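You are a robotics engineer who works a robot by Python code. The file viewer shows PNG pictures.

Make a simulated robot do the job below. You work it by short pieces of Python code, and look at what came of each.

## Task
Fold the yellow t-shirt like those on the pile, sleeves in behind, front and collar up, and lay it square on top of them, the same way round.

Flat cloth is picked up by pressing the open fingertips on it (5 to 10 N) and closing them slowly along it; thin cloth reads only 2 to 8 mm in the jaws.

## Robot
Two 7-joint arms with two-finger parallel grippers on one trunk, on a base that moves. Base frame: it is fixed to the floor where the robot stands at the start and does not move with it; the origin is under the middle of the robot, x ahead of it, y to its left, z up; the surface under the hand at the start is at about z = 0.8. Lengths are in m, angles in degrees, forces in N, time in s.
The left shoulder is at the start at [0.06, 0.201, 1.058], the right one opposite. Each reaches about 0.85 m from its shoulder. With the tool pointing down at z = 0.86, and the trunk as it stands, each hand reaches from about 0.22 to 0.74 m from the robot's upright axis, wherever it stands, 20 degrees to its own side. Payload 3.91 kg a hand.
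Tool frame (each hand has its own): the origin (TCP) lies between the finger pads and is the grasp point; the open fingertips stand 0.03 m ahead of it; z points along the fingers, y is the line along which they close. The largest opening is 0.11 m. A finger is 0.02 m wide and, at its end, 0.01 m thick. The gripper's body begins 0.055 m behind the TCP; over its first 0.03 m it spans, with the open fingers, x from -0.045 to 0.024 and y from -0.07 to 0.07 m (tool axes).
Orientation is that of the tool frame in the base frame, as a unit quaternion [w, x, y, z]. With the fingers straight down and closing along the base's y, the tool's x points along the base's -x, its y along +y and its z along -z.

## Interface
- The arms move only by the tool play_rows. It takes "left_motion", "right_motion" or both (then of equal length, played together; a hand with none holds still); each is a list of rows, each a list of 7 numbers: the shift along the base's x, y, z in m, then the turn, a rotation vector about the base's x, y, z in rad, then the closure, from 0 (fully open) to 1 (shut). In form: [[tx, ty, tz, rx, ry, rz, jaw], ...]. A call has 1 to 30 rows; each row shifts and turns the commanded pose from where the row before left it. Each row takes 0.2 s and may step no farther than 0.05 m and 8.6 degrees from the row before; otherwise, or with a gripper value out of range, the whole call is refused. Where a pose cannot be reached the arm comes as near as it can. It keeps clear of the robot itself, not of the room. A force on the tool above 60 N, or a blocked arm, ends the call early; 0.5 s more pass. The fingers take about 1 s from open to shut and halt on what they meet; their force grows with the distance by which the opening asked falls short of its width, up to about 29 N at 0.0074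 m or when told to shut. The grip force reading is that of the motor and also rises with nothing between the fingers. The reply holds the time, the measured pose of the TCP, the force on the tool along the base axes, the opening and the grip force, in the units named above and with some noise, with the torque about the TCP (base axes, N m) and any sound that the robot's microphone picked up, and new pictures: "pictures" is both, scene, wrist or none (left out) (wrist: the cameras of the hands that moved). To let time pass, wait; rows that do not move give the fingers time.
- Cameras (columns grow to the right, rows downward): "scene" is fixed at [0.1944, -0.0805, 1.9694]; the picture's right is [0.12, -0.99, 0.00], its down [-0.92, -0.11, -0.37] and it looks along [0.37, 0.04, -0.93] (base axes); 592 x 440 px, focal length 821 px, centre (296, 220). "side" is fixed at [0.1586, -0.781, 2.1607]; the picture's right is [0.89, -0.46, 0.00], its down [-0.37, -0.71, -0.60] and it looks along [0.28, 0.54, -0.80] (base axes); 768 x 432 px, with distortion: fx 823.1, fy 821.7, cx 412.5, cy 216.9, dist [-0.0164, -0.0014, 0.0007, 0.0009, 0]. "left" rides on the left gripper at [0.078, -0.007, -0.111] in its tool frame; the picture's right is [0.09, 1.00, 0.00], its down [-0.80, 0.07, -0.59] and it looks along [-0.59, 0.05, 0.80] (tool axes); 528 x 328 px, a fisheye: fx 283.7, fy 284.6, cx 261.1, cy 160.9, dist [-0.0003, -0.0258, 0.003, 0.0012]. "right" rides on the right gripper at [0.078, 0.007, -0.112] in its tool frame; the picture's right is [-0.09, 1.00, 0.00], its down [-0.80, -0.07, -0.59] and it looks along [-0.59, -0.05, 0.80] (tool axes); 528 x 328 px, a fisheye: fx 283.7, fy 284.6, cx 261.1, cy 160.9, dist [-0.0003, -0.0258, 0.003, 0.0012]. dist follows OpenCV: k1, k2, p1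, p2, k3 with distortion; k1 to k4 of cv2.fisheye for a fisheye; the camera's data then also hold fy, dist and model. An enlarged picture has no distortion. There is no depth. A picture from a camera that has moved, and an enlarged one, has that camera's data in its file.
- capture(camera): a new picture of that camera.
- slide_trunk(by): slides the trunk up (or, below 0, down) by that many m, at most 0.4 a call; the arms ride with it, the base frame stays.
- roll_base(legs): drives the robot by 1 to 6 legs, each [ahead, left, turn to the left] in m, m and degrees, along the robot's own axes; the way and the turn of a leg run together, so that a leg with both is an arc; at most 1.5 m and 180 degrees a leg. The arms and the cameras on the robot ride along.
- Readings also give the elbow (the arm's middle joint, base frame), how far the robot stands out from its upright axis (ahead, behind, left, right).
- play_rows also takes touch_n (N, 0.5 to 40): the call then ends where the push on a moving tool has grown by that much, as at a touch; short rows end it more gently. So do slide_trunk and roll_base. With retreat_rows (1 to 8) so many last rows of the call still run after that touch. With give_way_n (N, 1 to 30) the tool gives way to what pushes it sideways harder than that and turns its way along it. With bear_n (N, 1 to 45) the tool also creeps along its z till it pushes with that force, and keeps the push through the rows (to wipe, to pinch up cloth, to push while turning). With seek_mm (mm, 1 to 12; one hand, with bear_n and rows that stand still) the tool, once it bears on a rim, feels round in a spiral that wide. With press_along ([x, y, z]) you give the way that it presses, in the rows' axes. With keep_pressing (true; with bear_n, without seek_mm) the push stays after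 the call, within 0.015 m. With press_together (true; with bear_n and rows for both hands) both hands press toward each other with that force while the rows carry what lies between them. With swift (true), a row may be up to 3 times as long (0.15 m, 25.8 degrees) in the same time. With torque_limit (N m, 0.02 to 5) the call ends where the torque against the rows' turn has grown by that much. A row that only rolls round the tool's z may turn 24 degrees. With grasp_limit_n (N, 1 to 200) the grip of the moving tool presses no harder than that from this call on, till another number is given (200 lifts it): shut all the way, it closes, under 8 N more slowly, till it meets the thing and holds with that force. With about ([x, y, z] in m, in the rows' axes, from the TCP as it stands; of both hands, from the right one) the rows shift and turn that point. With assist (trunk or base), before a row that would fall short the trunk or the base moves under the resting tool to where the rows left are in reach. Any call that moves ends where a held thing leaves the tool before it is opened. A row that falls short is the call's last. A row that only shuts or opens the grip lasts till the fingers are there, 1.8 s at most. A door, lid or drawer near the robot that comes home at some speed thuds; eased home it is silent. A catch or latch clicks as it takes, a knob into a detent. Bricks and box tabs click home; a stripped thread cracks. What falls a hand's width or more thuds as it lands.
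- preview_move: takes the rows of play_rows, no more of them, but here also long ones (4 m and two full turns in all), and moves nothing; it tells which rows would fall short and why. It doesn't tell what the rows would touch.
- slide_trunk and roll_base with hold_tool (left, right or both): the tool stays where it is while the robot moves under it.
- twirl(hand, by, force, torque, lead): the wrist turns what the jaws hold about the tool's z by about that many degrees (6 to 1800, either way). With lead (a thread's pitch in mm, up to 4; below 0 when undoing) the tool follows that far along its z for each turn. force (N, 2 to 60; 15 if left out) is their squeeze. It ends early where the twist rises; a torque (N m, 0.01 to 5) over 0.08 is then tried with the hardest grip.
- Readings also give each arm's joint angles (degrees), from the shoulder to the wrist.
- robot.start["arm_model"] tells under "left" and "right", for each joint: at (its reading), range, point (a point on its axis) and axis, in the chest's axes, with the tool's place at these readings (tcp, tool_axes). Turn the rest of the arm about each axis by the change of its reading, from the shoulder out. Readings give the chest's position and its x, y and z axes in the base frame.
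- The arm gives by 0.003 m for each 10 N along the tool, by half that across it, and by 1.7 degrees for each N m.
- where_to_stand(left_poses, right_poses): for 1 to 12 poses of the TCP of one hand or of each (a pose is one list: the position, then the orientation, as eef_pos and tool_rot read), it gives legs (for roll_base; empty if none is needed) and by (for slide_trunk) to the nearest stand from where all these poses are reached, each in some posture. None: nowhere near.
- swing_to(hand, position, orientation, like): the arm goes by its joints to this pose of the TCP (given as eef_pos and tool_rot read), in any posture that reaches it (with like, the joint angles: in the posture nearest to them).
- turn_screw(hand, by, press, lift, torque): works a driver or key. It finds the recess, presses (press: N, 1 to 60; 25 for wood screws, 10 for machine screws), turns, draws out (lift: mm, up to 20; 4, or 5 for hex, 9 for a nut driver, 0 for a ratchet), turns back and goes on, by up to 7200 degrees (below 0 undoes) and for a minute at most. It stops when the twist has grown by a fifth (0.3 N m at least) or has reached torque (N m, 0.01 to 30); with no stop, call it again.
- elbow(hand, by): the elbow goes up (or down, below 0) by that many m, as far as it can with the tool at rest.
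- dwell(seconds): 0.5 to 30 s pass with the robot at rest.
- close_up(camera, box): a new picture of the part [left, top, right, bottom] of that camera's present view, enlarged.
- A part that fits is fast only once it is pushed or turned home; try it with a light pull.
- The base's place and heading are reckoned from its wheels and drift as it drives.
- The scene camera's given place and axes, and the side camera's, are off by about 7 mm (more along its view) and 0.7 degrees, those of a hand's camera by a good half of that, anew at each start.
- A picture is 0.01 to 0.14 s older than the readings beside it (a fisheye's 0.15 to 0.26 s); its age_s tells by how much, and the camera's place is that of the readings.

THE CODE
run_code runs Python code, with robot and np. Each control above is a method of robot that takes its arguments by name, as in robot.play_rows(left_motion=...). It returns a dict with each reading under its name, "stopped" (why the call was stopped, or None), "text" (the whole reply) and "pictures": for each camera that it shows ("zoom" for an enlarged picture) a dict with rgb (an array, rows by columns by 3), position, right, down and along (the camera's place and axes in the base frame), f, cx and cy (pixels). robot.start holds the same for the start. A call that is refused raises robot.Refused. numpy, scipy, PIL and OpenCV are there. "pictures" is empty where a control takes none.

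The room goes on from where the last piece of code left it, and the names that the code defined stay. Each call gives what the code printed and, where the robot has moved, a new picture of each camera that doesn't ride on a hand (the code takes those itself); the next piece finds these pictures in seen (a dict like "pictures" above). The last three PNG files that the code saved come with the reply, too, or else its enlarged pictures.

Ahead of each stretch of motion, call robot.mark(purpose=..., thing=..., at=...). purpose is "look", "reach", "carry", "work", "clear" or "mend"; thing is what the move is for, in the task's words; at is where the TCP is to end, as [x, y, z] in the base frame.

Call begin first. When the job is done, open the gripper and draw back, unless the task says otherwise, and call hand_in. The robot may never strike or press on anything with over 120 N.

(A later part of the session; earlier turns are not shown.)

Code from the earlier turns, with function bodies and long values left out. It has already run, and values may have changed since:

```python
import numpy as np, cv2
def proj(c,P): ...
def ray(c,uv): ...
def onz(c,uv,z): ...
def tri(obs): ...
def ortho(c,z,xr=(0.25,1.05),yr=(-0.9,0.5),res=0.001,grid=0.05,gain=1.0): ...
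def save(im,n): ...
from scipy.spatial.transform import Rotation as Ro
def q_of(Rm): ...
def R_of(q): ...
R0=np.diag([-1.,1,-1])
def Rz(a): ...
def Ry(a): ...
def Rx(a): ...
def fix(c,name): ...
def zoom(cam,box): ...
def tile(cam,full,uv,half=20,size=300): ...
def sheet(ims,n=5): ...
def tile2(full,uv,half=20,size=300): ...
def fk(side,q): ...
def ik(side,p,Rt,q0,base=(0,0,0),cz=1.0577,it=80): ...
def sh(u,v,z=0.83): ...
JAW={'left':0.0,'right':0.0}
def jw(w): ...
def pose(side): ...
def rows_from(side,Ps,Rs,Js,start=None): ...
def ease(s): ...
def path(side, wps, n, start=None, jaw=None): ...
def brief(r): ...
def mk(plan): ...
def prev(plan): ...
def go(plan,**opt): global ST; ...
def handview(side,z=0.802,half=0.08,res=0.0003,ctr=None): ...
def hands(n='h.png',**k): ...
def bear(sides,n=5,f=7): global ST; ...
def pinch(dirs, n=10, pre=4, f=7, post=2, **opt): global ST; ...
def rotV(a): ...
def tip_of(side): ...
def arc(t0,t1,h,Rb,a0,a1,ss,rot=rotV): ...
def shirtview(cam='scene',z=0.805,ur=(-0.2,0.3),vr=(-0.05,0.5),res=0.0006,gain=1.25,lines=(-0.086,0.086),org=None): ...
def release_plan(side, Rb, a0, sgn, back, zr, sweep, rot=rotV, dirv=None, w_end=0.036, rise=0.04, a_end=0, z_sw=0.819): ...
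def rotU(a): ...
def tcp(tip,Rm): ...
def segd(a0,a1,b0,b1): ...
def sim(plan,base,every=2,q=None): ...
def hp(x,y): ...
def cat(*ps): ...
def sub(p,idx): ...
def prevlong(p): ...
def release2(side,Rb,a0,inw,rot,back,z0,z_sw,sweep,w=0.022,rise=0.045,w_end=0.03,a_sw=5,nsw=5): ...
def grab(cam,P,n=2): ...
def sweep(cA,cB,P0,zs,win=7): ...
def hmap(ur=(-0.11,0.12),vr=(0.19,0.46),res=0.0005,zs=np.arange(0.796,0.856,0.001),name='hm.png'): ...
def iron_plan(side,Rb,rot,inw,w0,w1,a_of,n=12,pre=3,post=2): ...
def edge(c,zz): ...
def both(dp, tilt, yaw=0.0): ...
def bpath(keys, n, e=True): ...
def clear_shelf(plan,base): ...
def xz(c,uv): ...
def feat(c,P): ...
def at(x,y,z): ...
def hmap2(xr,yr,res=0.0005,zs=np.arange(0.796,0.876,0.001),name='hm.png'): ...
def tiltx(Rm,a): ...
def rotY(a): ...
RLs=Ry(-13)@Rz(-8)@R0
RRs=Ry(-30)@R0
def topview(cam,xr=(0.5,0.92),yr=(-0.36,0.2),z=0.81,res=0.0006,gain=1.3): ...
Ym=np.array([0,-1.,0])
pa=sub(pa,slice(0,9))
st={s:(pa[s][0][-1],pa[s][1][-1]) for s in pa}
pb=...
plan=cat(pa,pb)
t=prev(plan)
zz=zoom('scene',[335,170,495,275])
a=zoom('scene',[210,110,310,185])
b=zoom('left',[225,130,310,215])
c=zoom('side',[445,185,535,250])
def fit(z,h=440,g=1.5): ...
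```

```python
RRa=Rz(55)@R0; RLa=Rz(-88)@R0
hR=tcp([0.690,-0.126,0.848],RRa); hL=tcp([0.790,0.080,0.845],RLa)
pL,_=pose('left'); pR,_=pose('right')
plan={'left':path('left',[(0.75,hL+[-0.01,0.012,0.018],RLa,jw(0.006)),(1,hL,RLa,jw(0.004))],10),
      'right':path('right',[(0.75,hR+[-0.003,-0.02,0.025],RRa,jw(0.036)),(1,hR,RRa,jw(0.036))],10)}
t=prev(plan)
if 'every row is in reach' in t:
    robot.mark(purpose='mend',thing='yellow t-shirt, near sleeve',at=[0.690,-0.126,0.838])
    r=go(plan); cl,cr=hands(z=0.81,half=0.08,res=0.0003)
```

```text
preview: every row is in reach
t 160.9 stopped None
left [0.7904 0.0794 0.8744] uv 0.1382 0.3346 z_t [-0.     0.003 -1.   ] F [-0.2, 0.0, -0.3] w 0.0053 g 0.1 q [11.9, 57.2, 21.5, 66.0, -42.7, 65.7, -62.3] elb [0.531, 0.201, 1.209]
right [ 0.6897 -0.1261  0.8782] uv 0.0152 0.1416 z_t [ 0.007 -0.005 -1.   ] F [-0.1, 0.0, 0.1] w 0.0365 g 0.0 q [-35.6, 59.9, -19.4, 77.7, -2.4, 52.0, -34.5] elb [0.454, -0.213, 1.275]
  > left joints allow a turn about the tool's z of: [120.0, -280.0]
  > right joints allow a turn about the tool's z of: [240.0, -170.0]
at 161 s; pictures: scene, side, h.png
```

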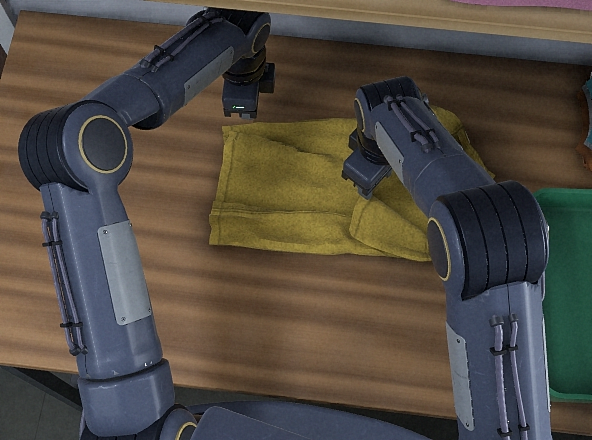

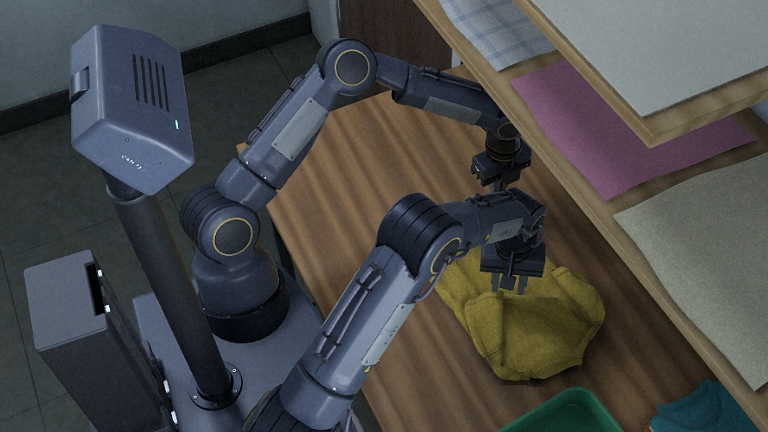

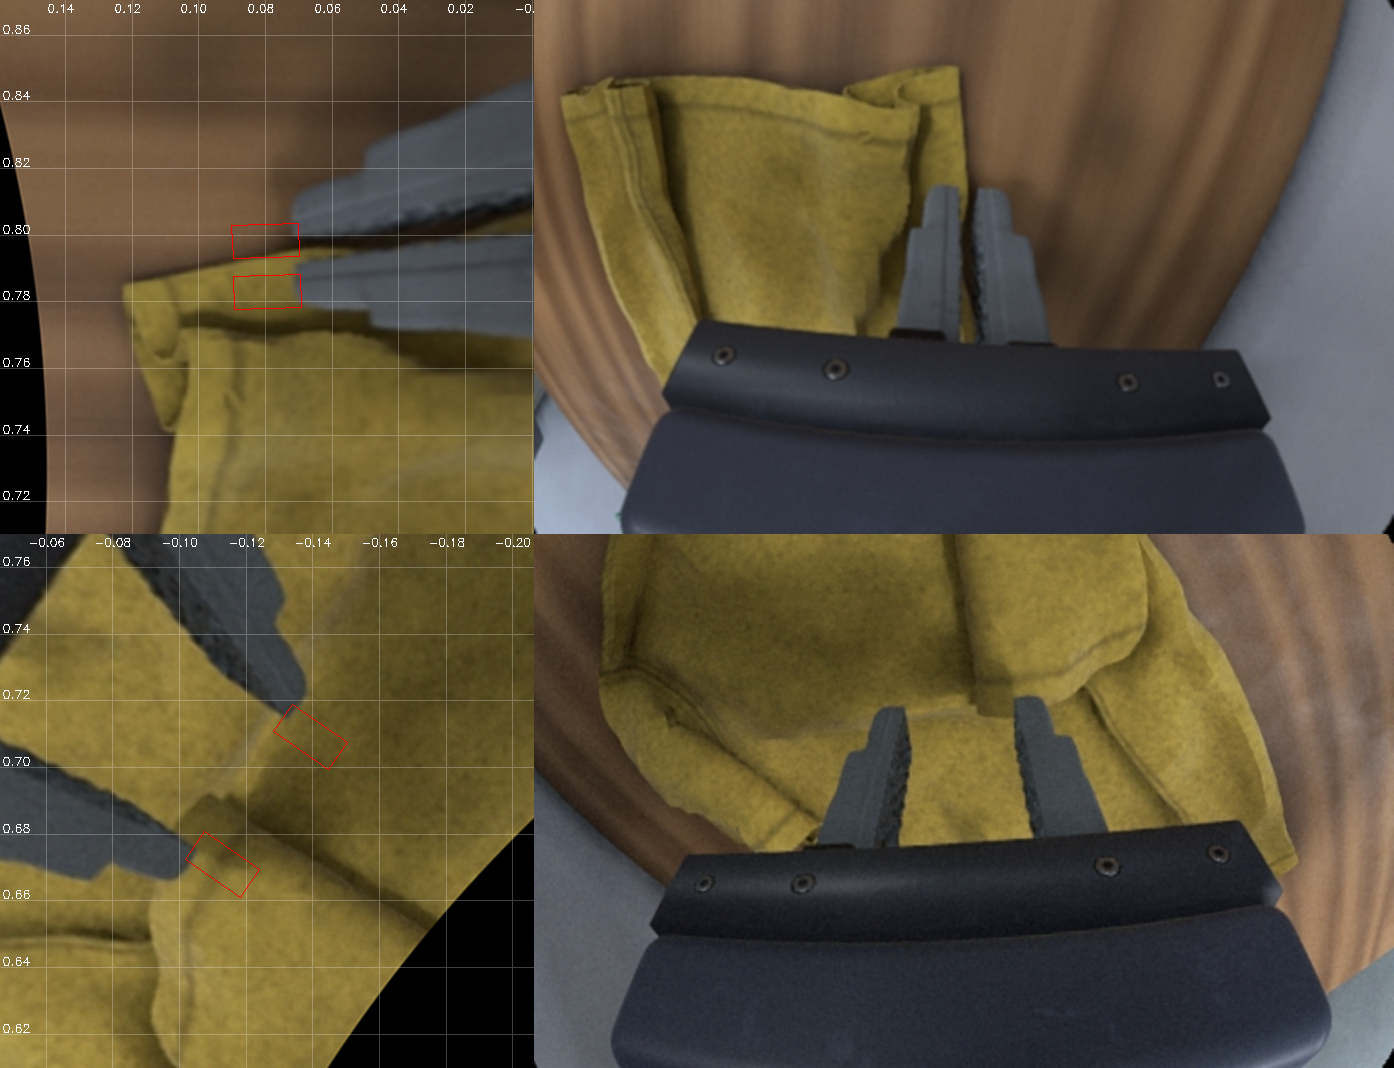

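```python
def shallow(side,tip,Rm,d,nd=5,n=7,start=None):
    g=tcp(tip,Rm); j0=JAW[side]; p,_=pose(side)
    a=path(side,[(0.4,np.r_[g[:2],p[2]*0.65+g[2]*0.35],Rm,j0),(1,g,Rm,j0)],nd)
    b=(np.array([g]+[g+np.array(d)*k/n for k in range(1,n+1)]+[g+np.array(d)]*3),np.array([Rm]*(n+4)),[j0]+[j0+(1-j0)*k/n for k in range(1,n+1)]+[1.0]*3)
    return cat({side:a},{side:b})
RRa=Rz(59)@R0
plan=shallow('right',[0.670,-0.124,0.810],RRa,np.array([-0.86,0.51,0])*0.012)
r=go(plan); a,cr=handview('right',z=0.81); save(a,'h0.png')
if r['stopped'] is None and r['right_grip_width']>0.0015:
    t0=tip_of('right')
    plan={'right':path('right',[(1,tcp(t0+[0.012,-0.012,0.035],Rz(54)@R0),Rz(54)@R0,1.0)],4)}
    r=go(plan); a,cr=handview('right',z=0.81,half=0.12,res=0.00045); save(a,'h.png')
    zz=zoom('side',[450,260,620,390]); save(np.clip(zz['rgb']*1.6,0,255).astype(np.uint8),'z2.png')
```

```text
t 164.2 stopped None
left [0.7904 0.0796 0.8744] uv 0.1382 0.3348 z_t [ 0.001  0.001 -1.   ] F [-0.4, 0.0, -0.4] w 0.0053 g 0.0 q [12.0, 57.2, 21.5, 66.0, -42.7, 65.7, -62.3] elb [0.531, 0.201, 1.209]
right [ 0.6602 -0.1177  0.8402] uv -0.0132 0.1532 z_t [-0.01   0.001 -1.   ] F [0.3, -0.4, 0.5] w 0.0051 g 7.9 q [-35.8, 61.6, -17.7, 83.9, -3.1, 45.1, -35.4] elb [0.458, -0.207, 1.268]
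  > right joints allow a turn about the tool's z of: [250.0, -170.0]
t 165.5 stopped None
left [0.7904 0.0796 0.8744] uv 0.1382 0.3348 z_t [ 0.001  0.001 -1.   ] F [-0.4, 0.1, -0.4] w 0.0053 g 0.1 q [12.0, 57.2, 21.5, 66.0, -42.7, 65.7, -62.3] elb [0.531, 0.201, 1.209]
right [ 0.6719 -0.1301  0.8746] uv -0.003 0.1396 z_t [ 0.003  0.004 -1.   ] F [-0.3, 0.0, -0.2] w 0.0051 g 8.1 q [-36.1, 57.9, -19.2, 82.6, -2.6, 49.1, -32.6] elb [0.447, -0.217, 1.284]
  > right joints allow a turn about the tool's z of: [240.0, -170.0]
at 165 s; pictures: scene, side, h0.png, h.png, z2.png
```

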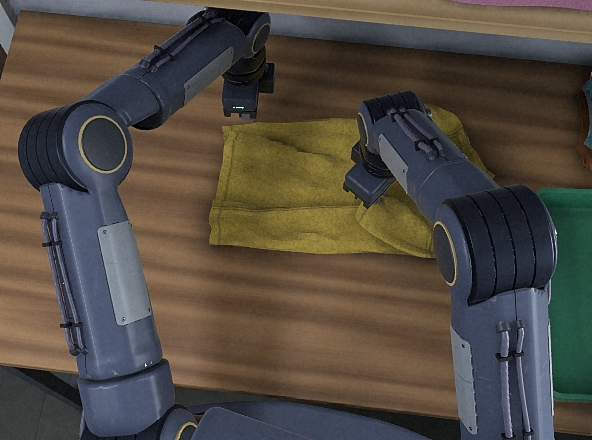

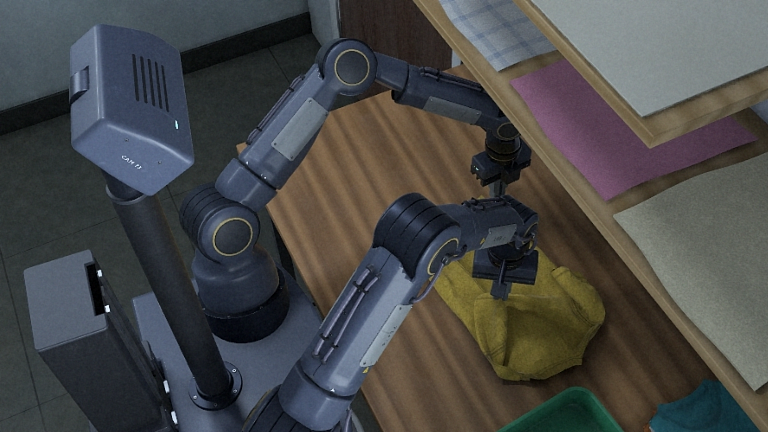

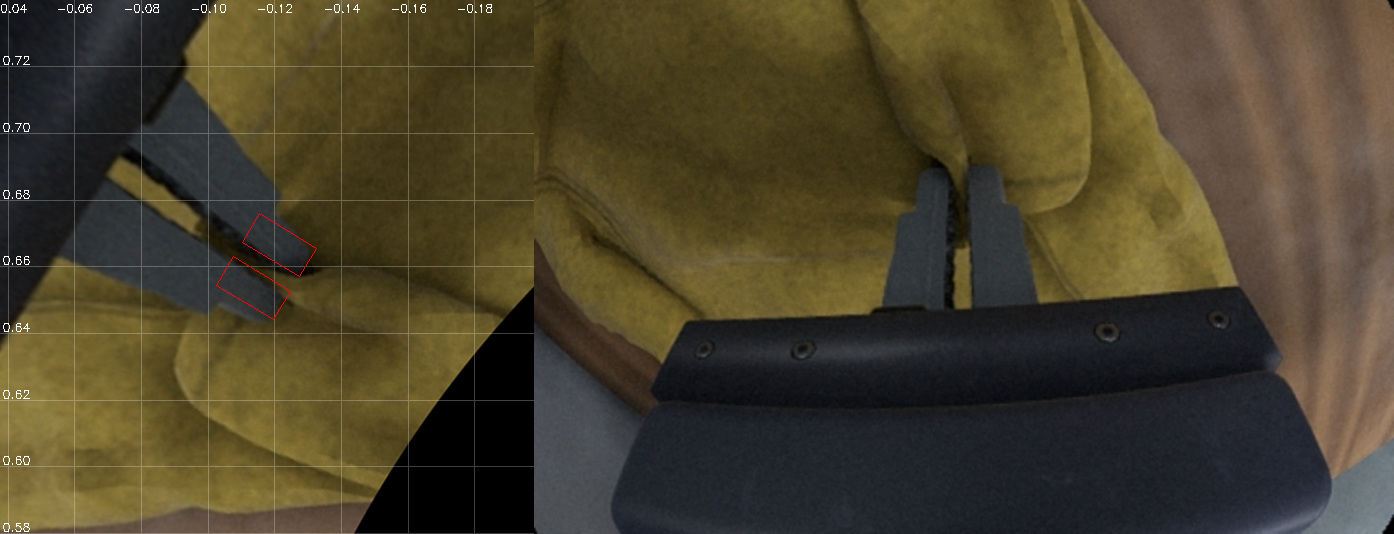

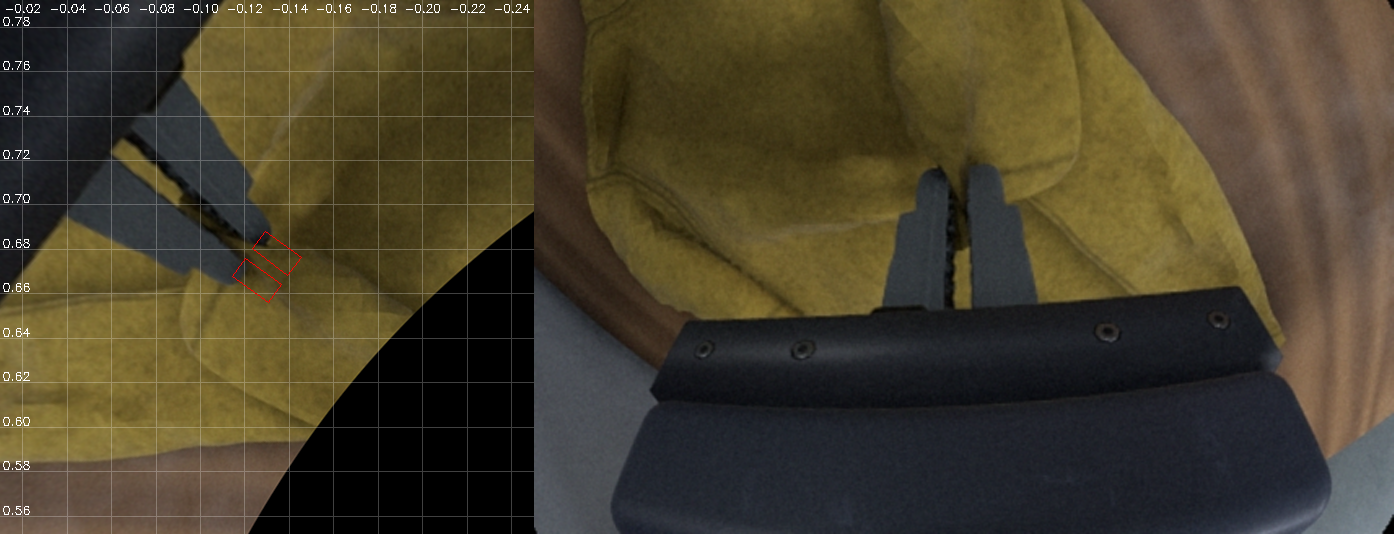

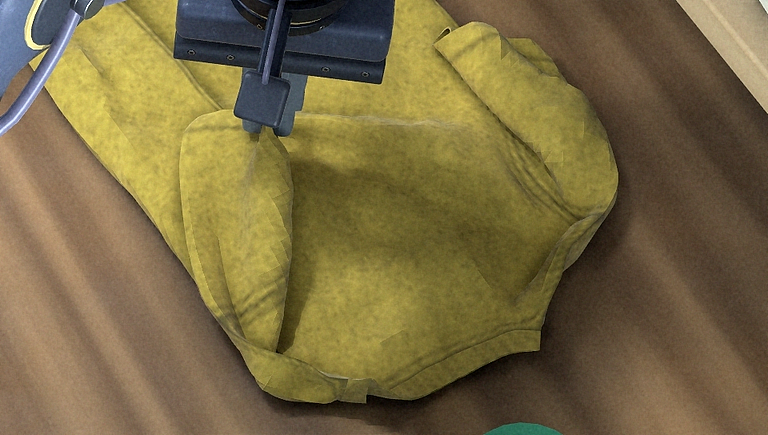

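```python
R1_=Rz(60)@R0; R2_=Rz(88)@R0
g1=tcp([0.692,-0.128,0.818],R1_)
a=path('right',[(1,g1,R1_,1.0)],3)
b=(np.array([g1,g1+[0.002,0,0.001],g1+[0.006,-0.002,0.004]]),np.array([R1_]*3),[jw(0.02),jw(0.03),jw(0.034)])
c=path('right',[(0.45,g1+[0.0,0.0,0.04],Rz(70)@R0,jw(0.036)),(1,tcp([0.652,-0.118,0.856],R2_),R2_,jw(0.036))],7,start=(b[0][-1],R1_),jaw=jw(0.034))
plan=cat({'right':a},{'right':b},{'right':c}); t=prev(plan)
if 'every row is in reach' in t:
    r=go(plan); a,cr=handview('right',z=0.818,half=0.08,res=0.0003); save(a,'h.png')
    zz=zoom('side',[450,260,620,390]); save(np.clip(zz['rgb']*1.6,0,255).astype(np.uint8),'z2.png')
    zz=zoom('right',[180,0,400,190]); save(cv2.resize(np.clip(zz['rgb']*1.6,0,255).astype(np.uint8),None,fx=1.6,fy=1.6),'z1.png')
```

```text
preview: every row is in reach
t 168.7 stopped None
left [0.7904 0.0797 0.8744] uv 0.1382 0.3349 z_t [ 0.001  0.001 -1.   ] F [-0.3, -0.1, -0.4] w 0.0053 g 0.0 q [12.0, 57.2, 21.5, 66.0, -42.7, 65.7, -62.3] elb [0.531, 0.201, 1.209]
right [ 0.6511 -0.117   0.8862] uv -0.0222 0.1549 z_t [ 0.003 -0.006 -1.   ] F [0.1, -0.1, 0.1] w 0.034 g 0.0 q [-34.7, 54.6, -12.0, 86.2, -11.1, 49.4, -58.5] elb [0.441, -0.233, 1.295]
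  > right joints allow a turn about the tool's z of: [280.0, -140.0]
at 169 s; pictures: scene, side, h.png, z2.png, z1.png
```

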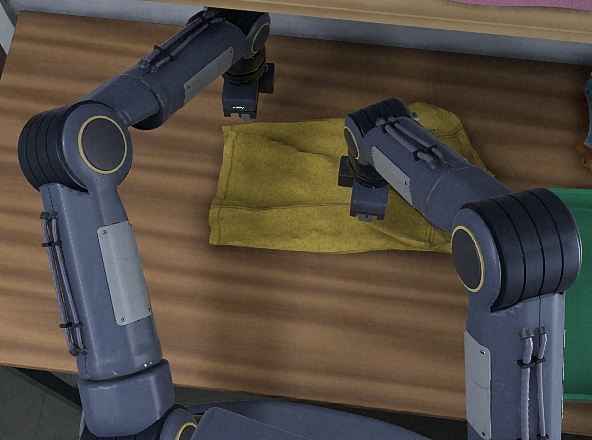

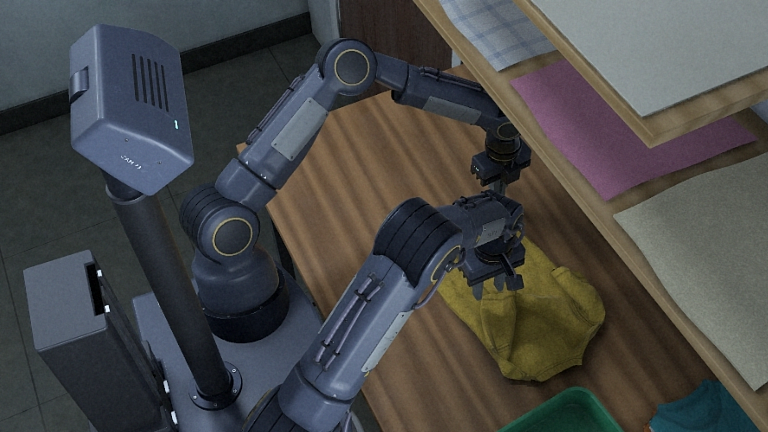

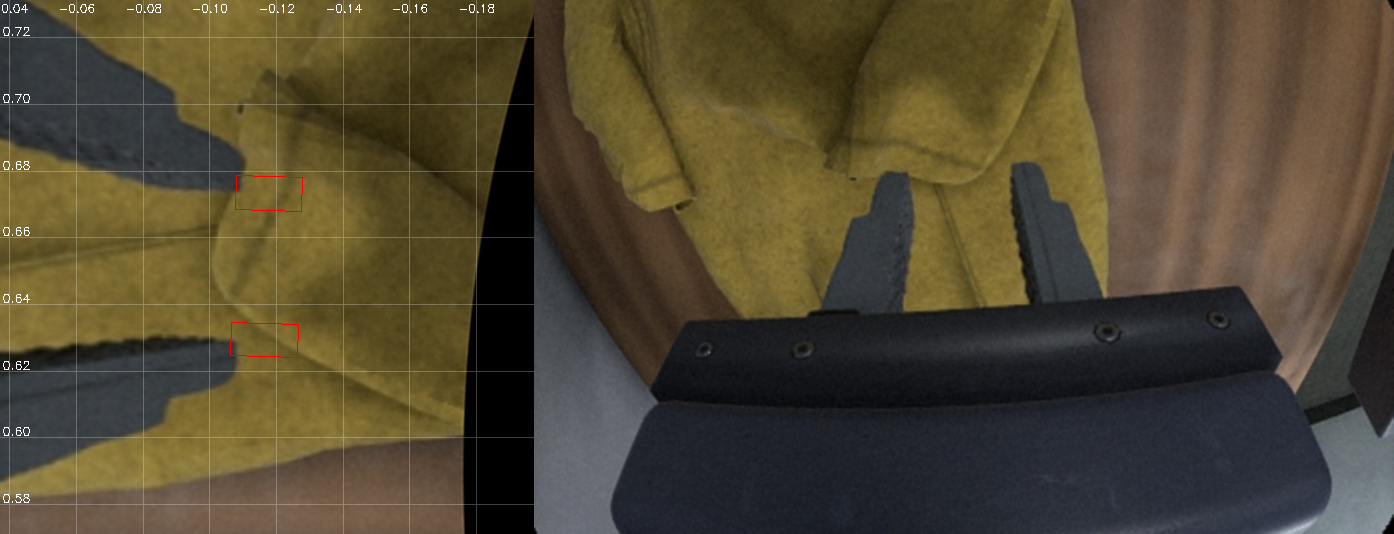

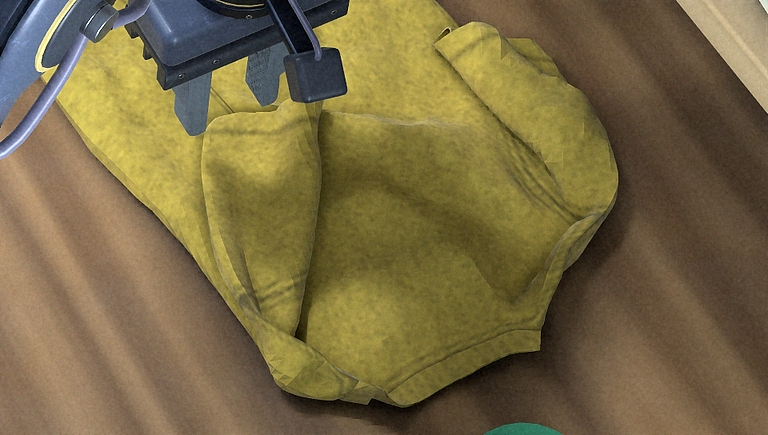

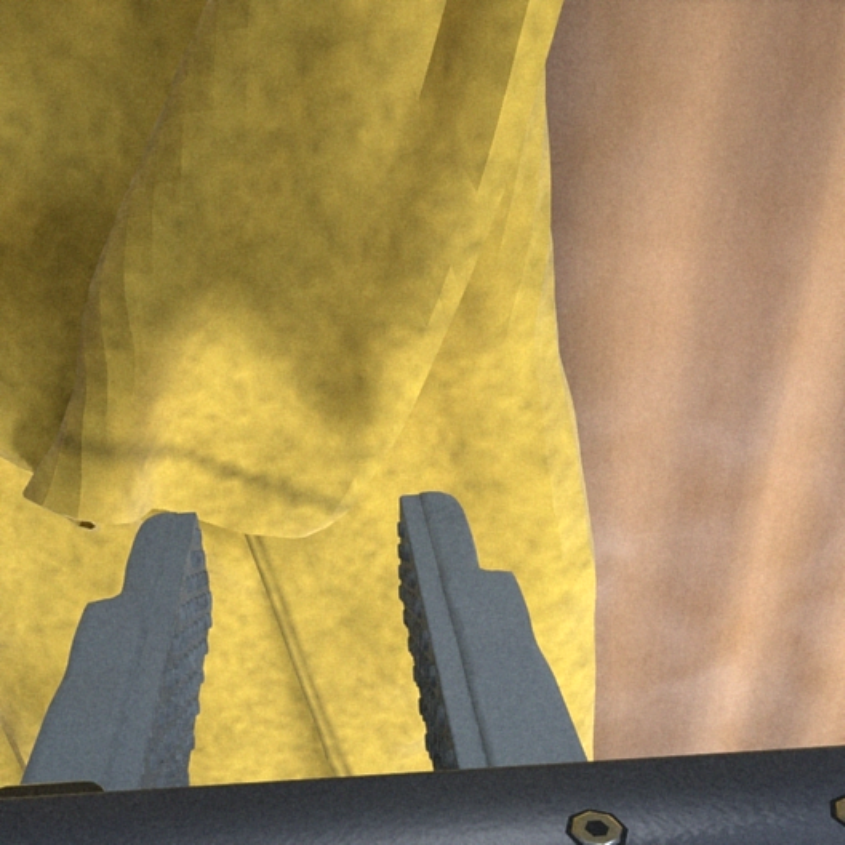

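```python
RRa=Rz(64)@R0
g=tcp([0.6465,-0.124,0.8155],RRa); p,_=pose('right'); j0=jw(0.034); d=np.array([0.9,-0.44,0])*0.012
a=path('right',[(0.5,np.r_[g[:2],0.868],RRa,j0),(1,g,RRa,j0)],7)
n=7; b=(np.array([g]+[g+d*k/n for k in range(1,n+1)]+[g+d]*3),np.array([RRa]*(n+4)),[j0]+[j0+(1-j0)*k/n for k in range(1,n+1)]+[1.0]*3)
r=go(cat({'right':a},{'right':b}))
if r['stopped'] is None and r['right_grip_width']>0.0015:
    inw=np.array([0.62,-0.785,0]); axs=np.cross([0,0,1.],inw)
    def rotI(a): return Ro.from_rotvec(axs*np.radians(a)).as_matrix()
    RRe=Rz(38)@R0; t0=tip_of('right')
    plan={'right':path('right',[(0.3,tcp(t0+[0.012,-0.008,0.03],rotI(4)@Rz(58)@R0),rotI(4)@Rz(58)@R0,1.0),(0.65,tcp([0.705,-0.16,0.85],rotI(14)@Rz(47)@R0),rotI(14)@Rz(47)@R0,1.0),(1,tcp([0.731,-0.176,0.826],rotI(24)@RRe),rotI(24)@RRe,1.0)],10)}
    t=prev(plan)
    if 'every row is in reach' in t: r=go(plan)
a,cr=handview('right',z=0.815,half=0.12,res=0.00045); save(a,'h.png')
zz=zoom('side',[450,260,620,390]); save(np.clip(zz['rgb']*1.6,0,255).astype(np.uint8),'z2.png')
save(topview('scene'),'s.png')
```

```text
t 172.4 stopped None
left [0.7904 0.0796 0.8744] uv 0.1382 0.3348 z_t [ 0.001  0.001 -1.   ] F [-0.3, 0.1, -0.3] w 0.0053 g 0.1 q [12.0, 57.2, 21.5, 66.0, -42.7, 65.7, -62.3] elb [0.531, 0.201, 1.209]
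right [ 0.6577 -0.1305  0.845 ] uv -0.0171 0.1408 z_t [-0.001  0.006 -1.   ] F [-0.2, 0.1, 0.2] w 0.0025 g 6.2 q [-34.2, 59.4, -16.6, 86.2, -5.1, 43.9, -40.7] elb [0.456, -0.22, 1.2749]
  > right joints allow a turn about the tool's z of: [260.0, -160.0]
preview: every row is in reach
t 174.8 stopped None
left [0.7904 0.0794 0.8745] uv 0.1382 0.3346 z_t [ 0.001  0.001 -1.   ] F [-0.4, 0.0, -0.3] w 0.0053 g 0.1 q [12.0, 57.1, 21.5, 66.2, -42.7, 65.6, -62.2] elb [0.53, 0.202, 1.21]
right [ 0.7381 -0.1855  0.8542] uv 0.0567 0.0772 z_t [-0.249  0.314 -0.916] F [-0.3, -0.1, 0.2] w 0.0025 g 6.8 q [-13.1, 69.0, -11.1, 54.0, 10.5, 73.8, -36.9] elb [0.517, -0.294, 1.196]
  > right joints allow a turn about the tool's z of: [230.0, -150.0]
at 175 s; pictures: scene, side, h.png, z2.png, s.png
```

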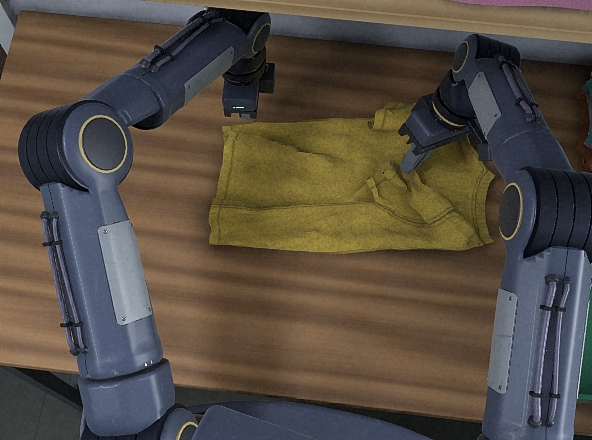

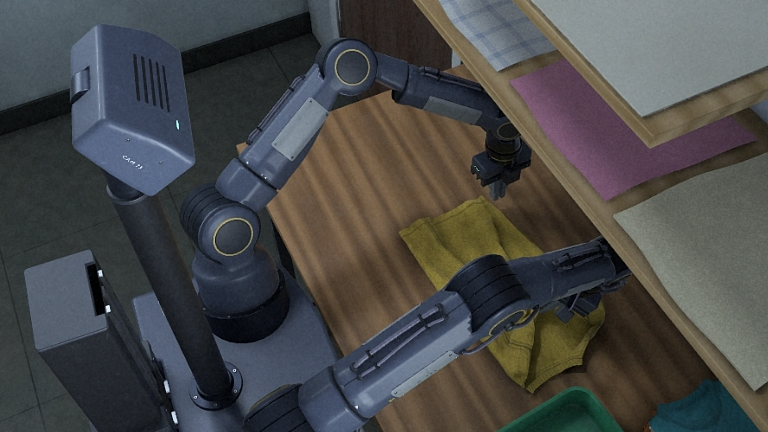

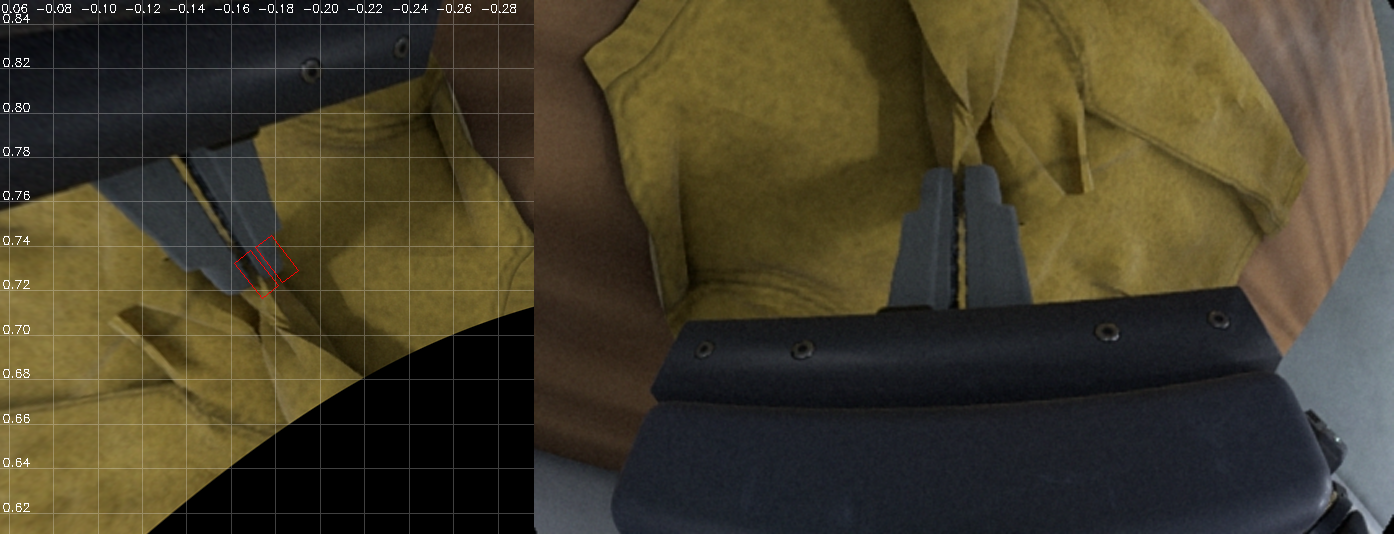

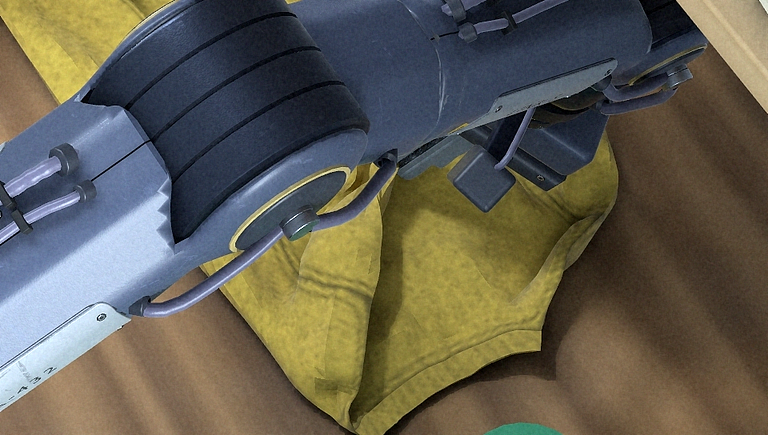

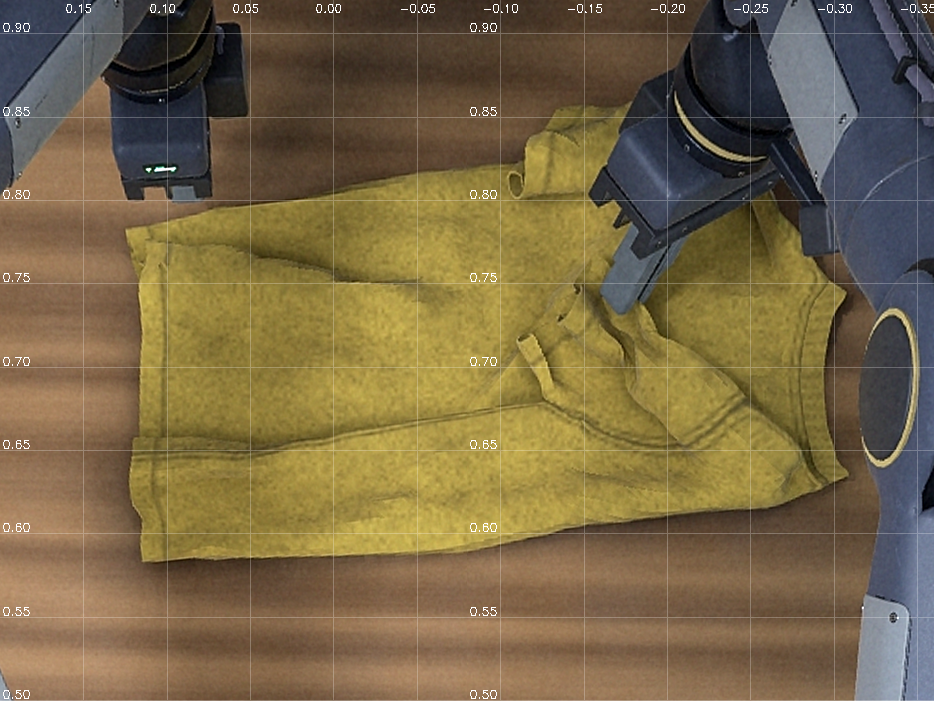

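```python
a=release2('right',RRe,24,inw,rotI,0.0,0.828,0.820,0.034,w=0.018,rise=0.04,w_end=0.018,a_sw=4,nsw=3)
off=np.array([-0.011,-0.006,0]); P=a[0].copy(); P[0]+=off*0.5; P[1:]+=off; a=(P[:9],a[1][:9],a[2][:9])
RRc=Ry(-14)@R0; hR=tcp([0.848,-0.142,0.848],RRc)
b=path('right',[(0.35,a[0][-1]+[0.018,-0.004,0.042],Rz(30)@R0,jw(0.028)),(1,hR,RRc,jw(0.038))],10,start=(a[0][-1],a[1][-1]),jaw=jw(0.018))
plan=cat({'right':a},{'right':b})
t=prevlong(cat(plan,{'right':([hR-[0,0,0.045]],[RRc],[jw(0.038)])})); mk(plan)
if 'every row is in reach' in t:
    robot.mark(purpose='reach',thing='yellow t-shirt, far sleeve',at=[float(v) for v in hR-[0,0,0.043]])
    r=go(plan); cl,cr=hands(z=0.806,half=0.08,res=0.0003)
    save(topview('scene'),'s.png')
```

```text
preview: every row is in reach
t 179.4 stopped None
left [0.7904 0.0796 0.8744] uv 0.1382 0.3348 z_t [ 0.001  0.001 -1.   ] F [-0.2, -0.2, -0.5] w 0.0053 g 0.0 q [12.0, 57.1, 21.5, 66.1, -42.7, 65.6, -62.2] elb [0.53, 0.202, 1.21]
right [ 0.8413 -0.1412  0.877 ] uv 0.1641 0.1097 z_t [ 0.238  0.    -0.971] F [-0.3, -0.3, 0.1] w 0.0388 g 0.1 q [-30.1, 76.1, -31.0, 45.0, 9.2, 55.2, 11.0] elb [0.502, -0.192, 1.19]
  > right joints allow a turn about the tool's z of: [170.0, -200.0]
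at 179 s; pictures: scene, side, h.png, s.png
```

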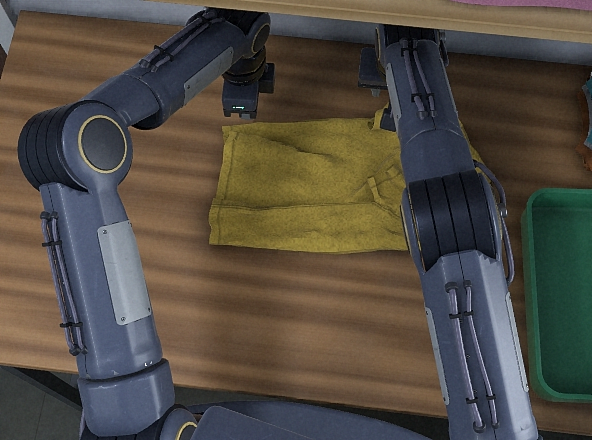

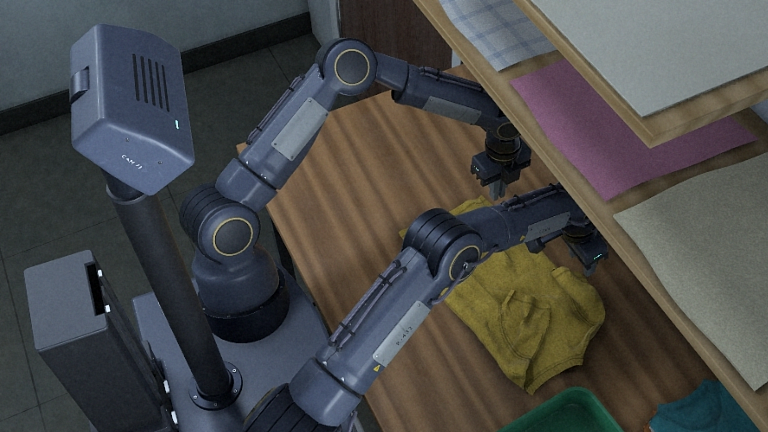

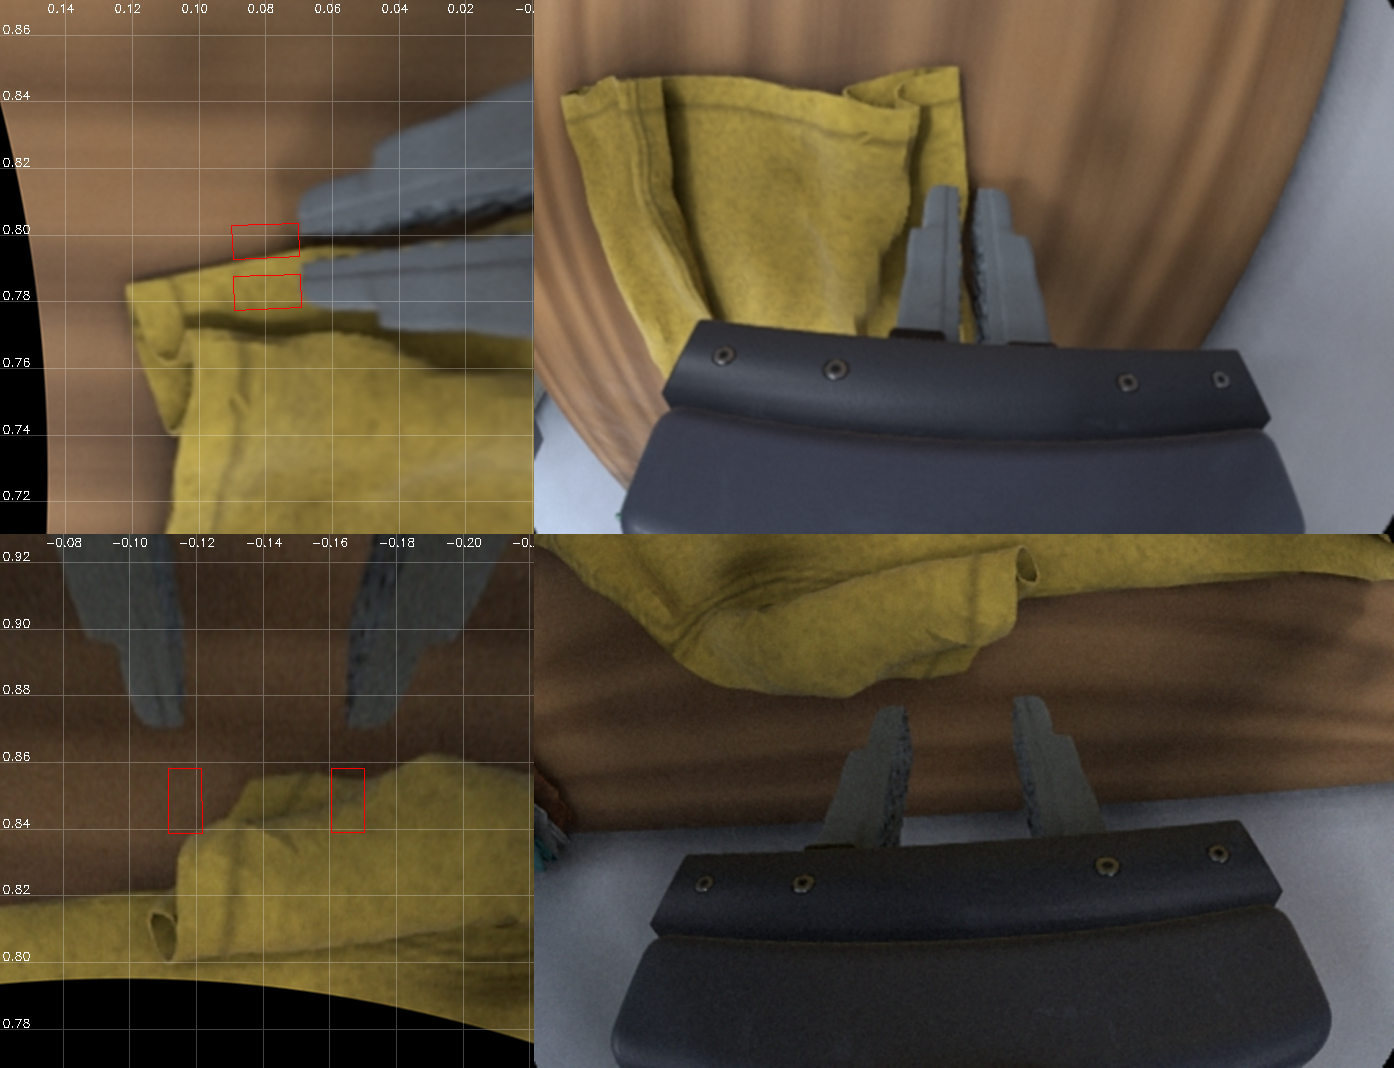

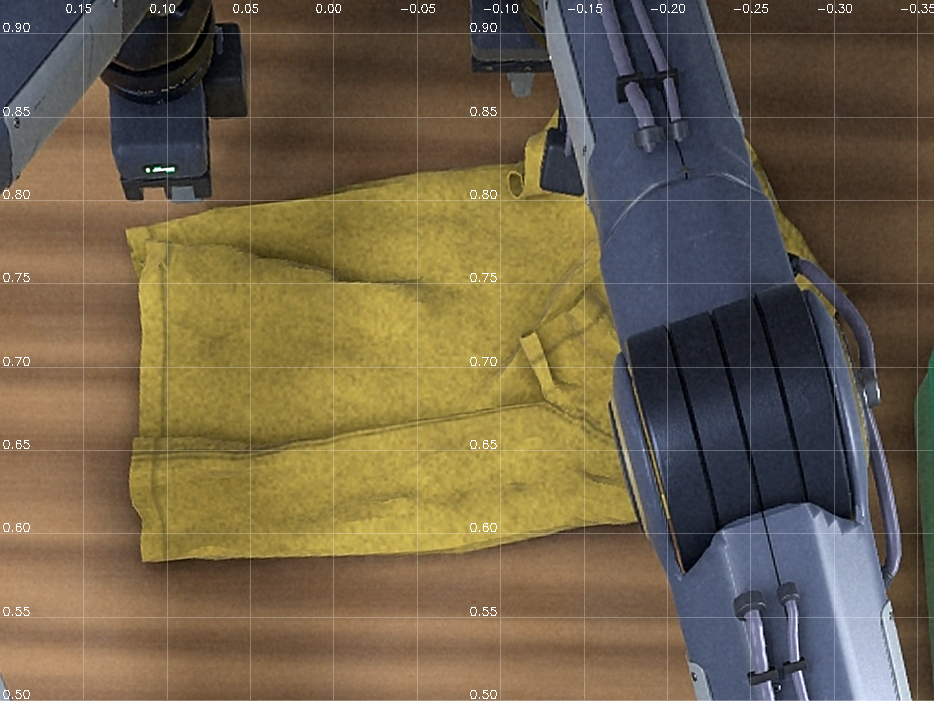

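```python
RLa=Rz(-84)@R0
gL0=tcp([0.7865,0.078,0.8075],RLa); gL1=tcp([0.7865-0.0135,0.0765,0.8055],RLa); gR=tcp([0.849,-0.152,0.8085],RRc)
a=path('left',[(0.4,np.r_[gL0[:2],0.862],RLa,JAW['left']),(1,gL0,RLa,JAW['left'])],5)
b=(np.array([gL0+(gL1-gL0)*k/4 for k in range(1,5)]+[gL1]),np.array([RLa]*5),[jw(0.005+0.027*k/4) for k in range(1,5)]+[jw(0.032)])
plan=cat({'left':a},{'left':b}); pR,_=pose('right')
plan['right']=path('right',[(0.4,np.r_[gR[:2],0.866],RRc,JAW['right']),(1,gR,RRc,JAW['right'])],10)
r=go(plan)
if r['stopped'] is None:
    pinch({'left':np.array([-0.014,-0.0015,0]),'right':np.array([0,-0.016,0])},pre=4,f=7,press_along=[0,0,-1])
cl,cr=hands(z=0.806,half=0.08,res=0.0003)
```

```text
t 182.0 stopped None
left [0.7732 0.0761 0.836 ] uv 0.1207 0.3332 z_t [-0.007 -0.002 -1.   ] F [-0.2, -0.1, -0.4] w 0.0325 g 0.2 q [13.4, 58.9, 20.8, 71.1, -44.8, 60.2, -55.4] elb [0.535, 0.206, 1.199]
right [ 0.8419 -0.1518  0.8373] uv 0.1636 0.0991 z_t [ 0.244 -0.003 -0.97 ] F [-0.1, -0.1, 0.2] w 0.0376 g 0.0 q [-28.1, 78.9, -30.5, 46.3, 9.3, 50.3, 10.6] elb [0.511, -0.195, 1.173]
  > left joints allow a turn about the tool's z of: [120.0, -280.0]
  > right joints allow a turn about the tool's z of: [180.0, -200.0]
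t 186.0 stopped None
left [0.7616 0.0749 0.832 ] uv 0.109 0.3333 z_t [ 0.    -0.003 -1.   ] F [1.7, 0.2, 8.2] w 0.003 g 3.1 q [13.6, 57.8, 20.2, 74.6, -45.3, 57.7, -53.8] elb [0.531, 0.208, 1.204]
right [ 0.8423 -0.1657  0.8334] uv 0.1624 0.0852 z_t [ 0.252 -0.    -0.968] F [0.7, 1.2, 6.3] w 0.0042 g 20.4 q [-26.9, 78.2, -30.1, 47.8, 9.1, 48.5, 9.1] elb [0.512, -0.202, 1.1739]
  > left joints allow a turn about the tool's z of: [130.0, -280.0]
  > right joints allow a turn about the tool's z of: [180.0, -200.0]
at 186 s; pictures: scene, side, h.png
```

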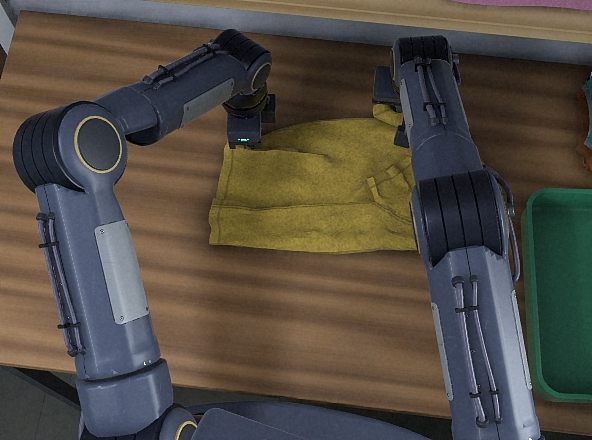

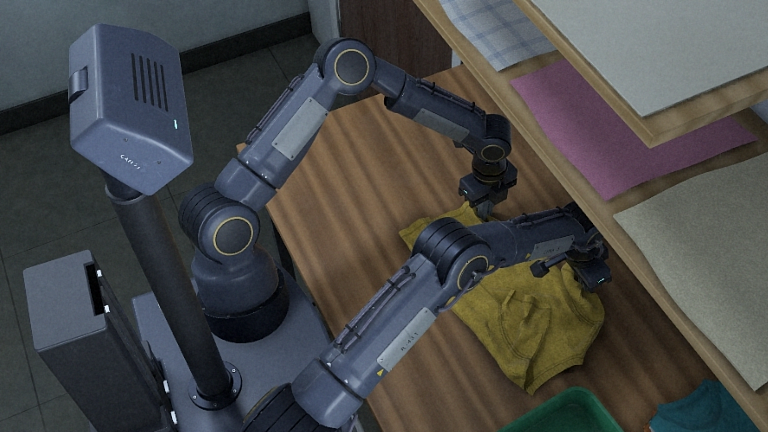

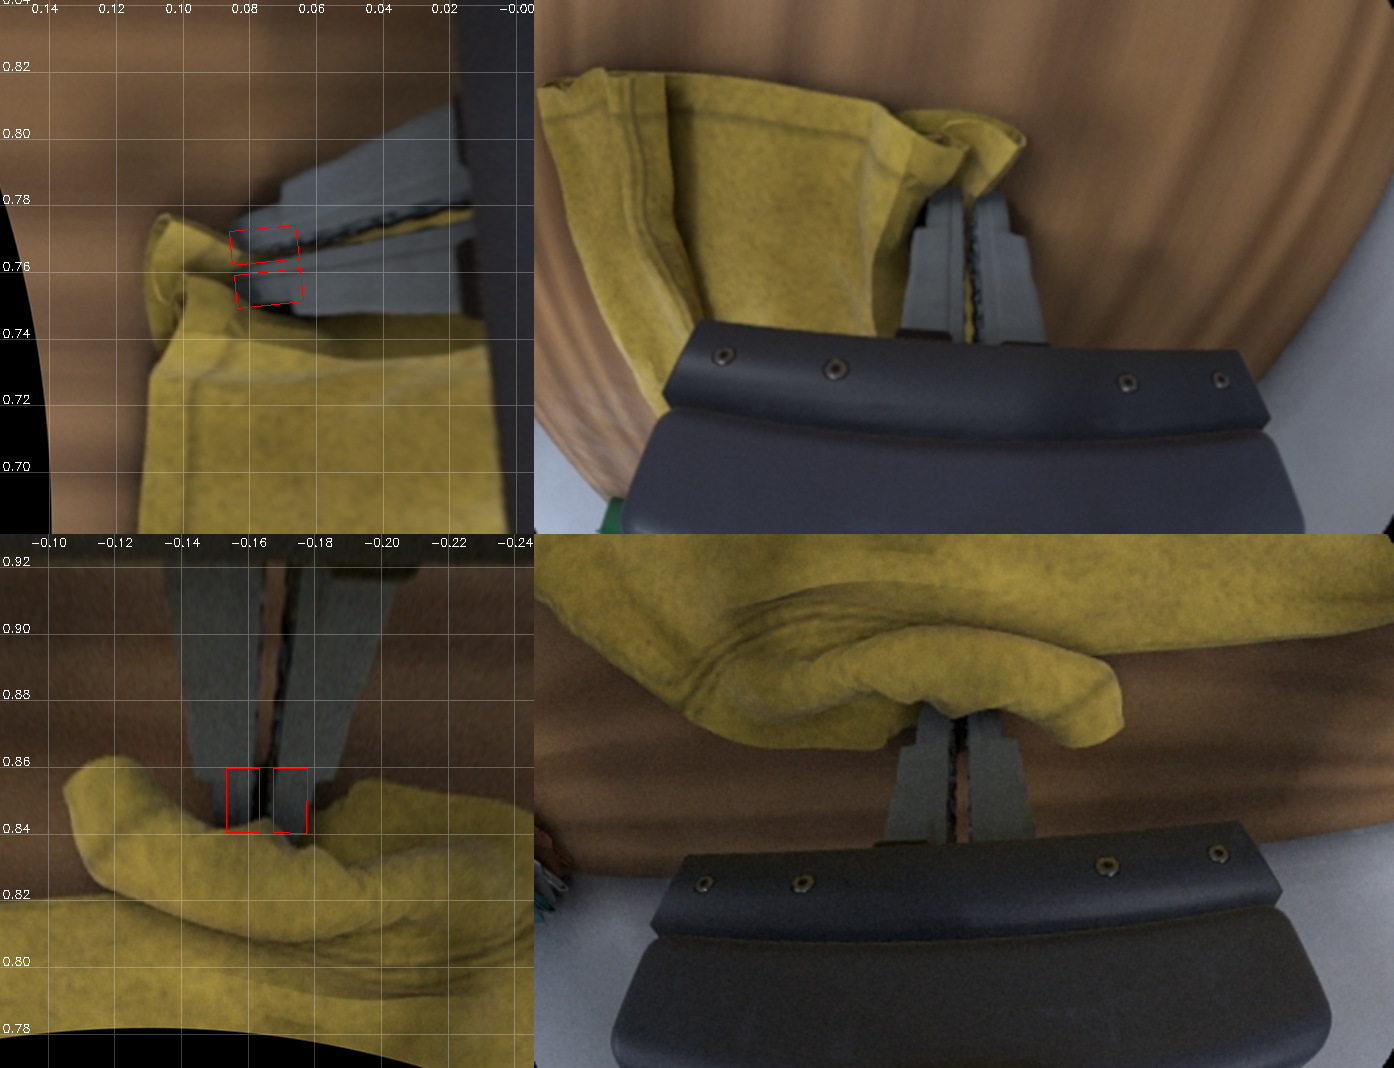

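```python
RR1=Ry(-22)@Rz(-55)@R0
plan={'left':path('left',[(0.25,tcp([0.772,0.076,0.811],RLa),RLa,1.0),(0.75,tcp([0.810,0.080,0.814],RLa),RLa,1.0),(1,tcp([0.811,0.080,0.826],RLa),RLa,1.0)],10),
      'right':path('right',[(0.3,tcp([0.862,-0.170,0.828],Ry(-17)@Rz(-14)@R0),Ry(-17)@Rz(-14)@R0,1.0),(1,tcp([0.886,-0.190,0.862],RR1),RR1,1.0)],10)}
t=prev(plan)
if 'every row is in reach' in t:
    robot.mark(purpose='work',thing='yellow t-shirt, fold far side in again',at=[0.64,-0.19,0.85])
    r=go(plan); cl,cr=hands(z=0.81,half=0.12,res=0.00045)
    save(topview('scene',xr=(0.55,0.97)),'s.png')
    zz=zoom('side',[470,230,660,390]); save(np.clip(zz['rgb']*1.7,0,255).astype(np.uint8),'z2.png')
```

```text
preview: every row is in reach
t 188.5 stopped None
left [0.8101 0.0795 0.8531] uv 0.1577 0.3325 z_t [-0.007  0.007 -1.   ] F [-0.2, -0.3, -0.9] w 0.0025 g 29.0 q [11.5, 62.5, 21.0, 59.0, -43.1, 67.0, -60.6] elb [0.546, 0.192, 1.184]
right [ 0.874  -0.1913  0.8858] uv 0.1911 0.0563 z_t [ 0.373  0.01  -0.928] F [-0.2, -0.1, 0.0] w 0.004 g 20.4 q [-28.7, 75.3, -39.5, 47.7, 20.1, 46.3, 56.2] elb [0.504, -0.201, 1.193]
  > left joints allow a turn about the tool's z of: [120.0, -270.0]
  > right joints allow a turn about the tool's z of: [130.0, -250.0]
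at 189 s; pictures: scene, side, h.png, s.png, z2.png
```

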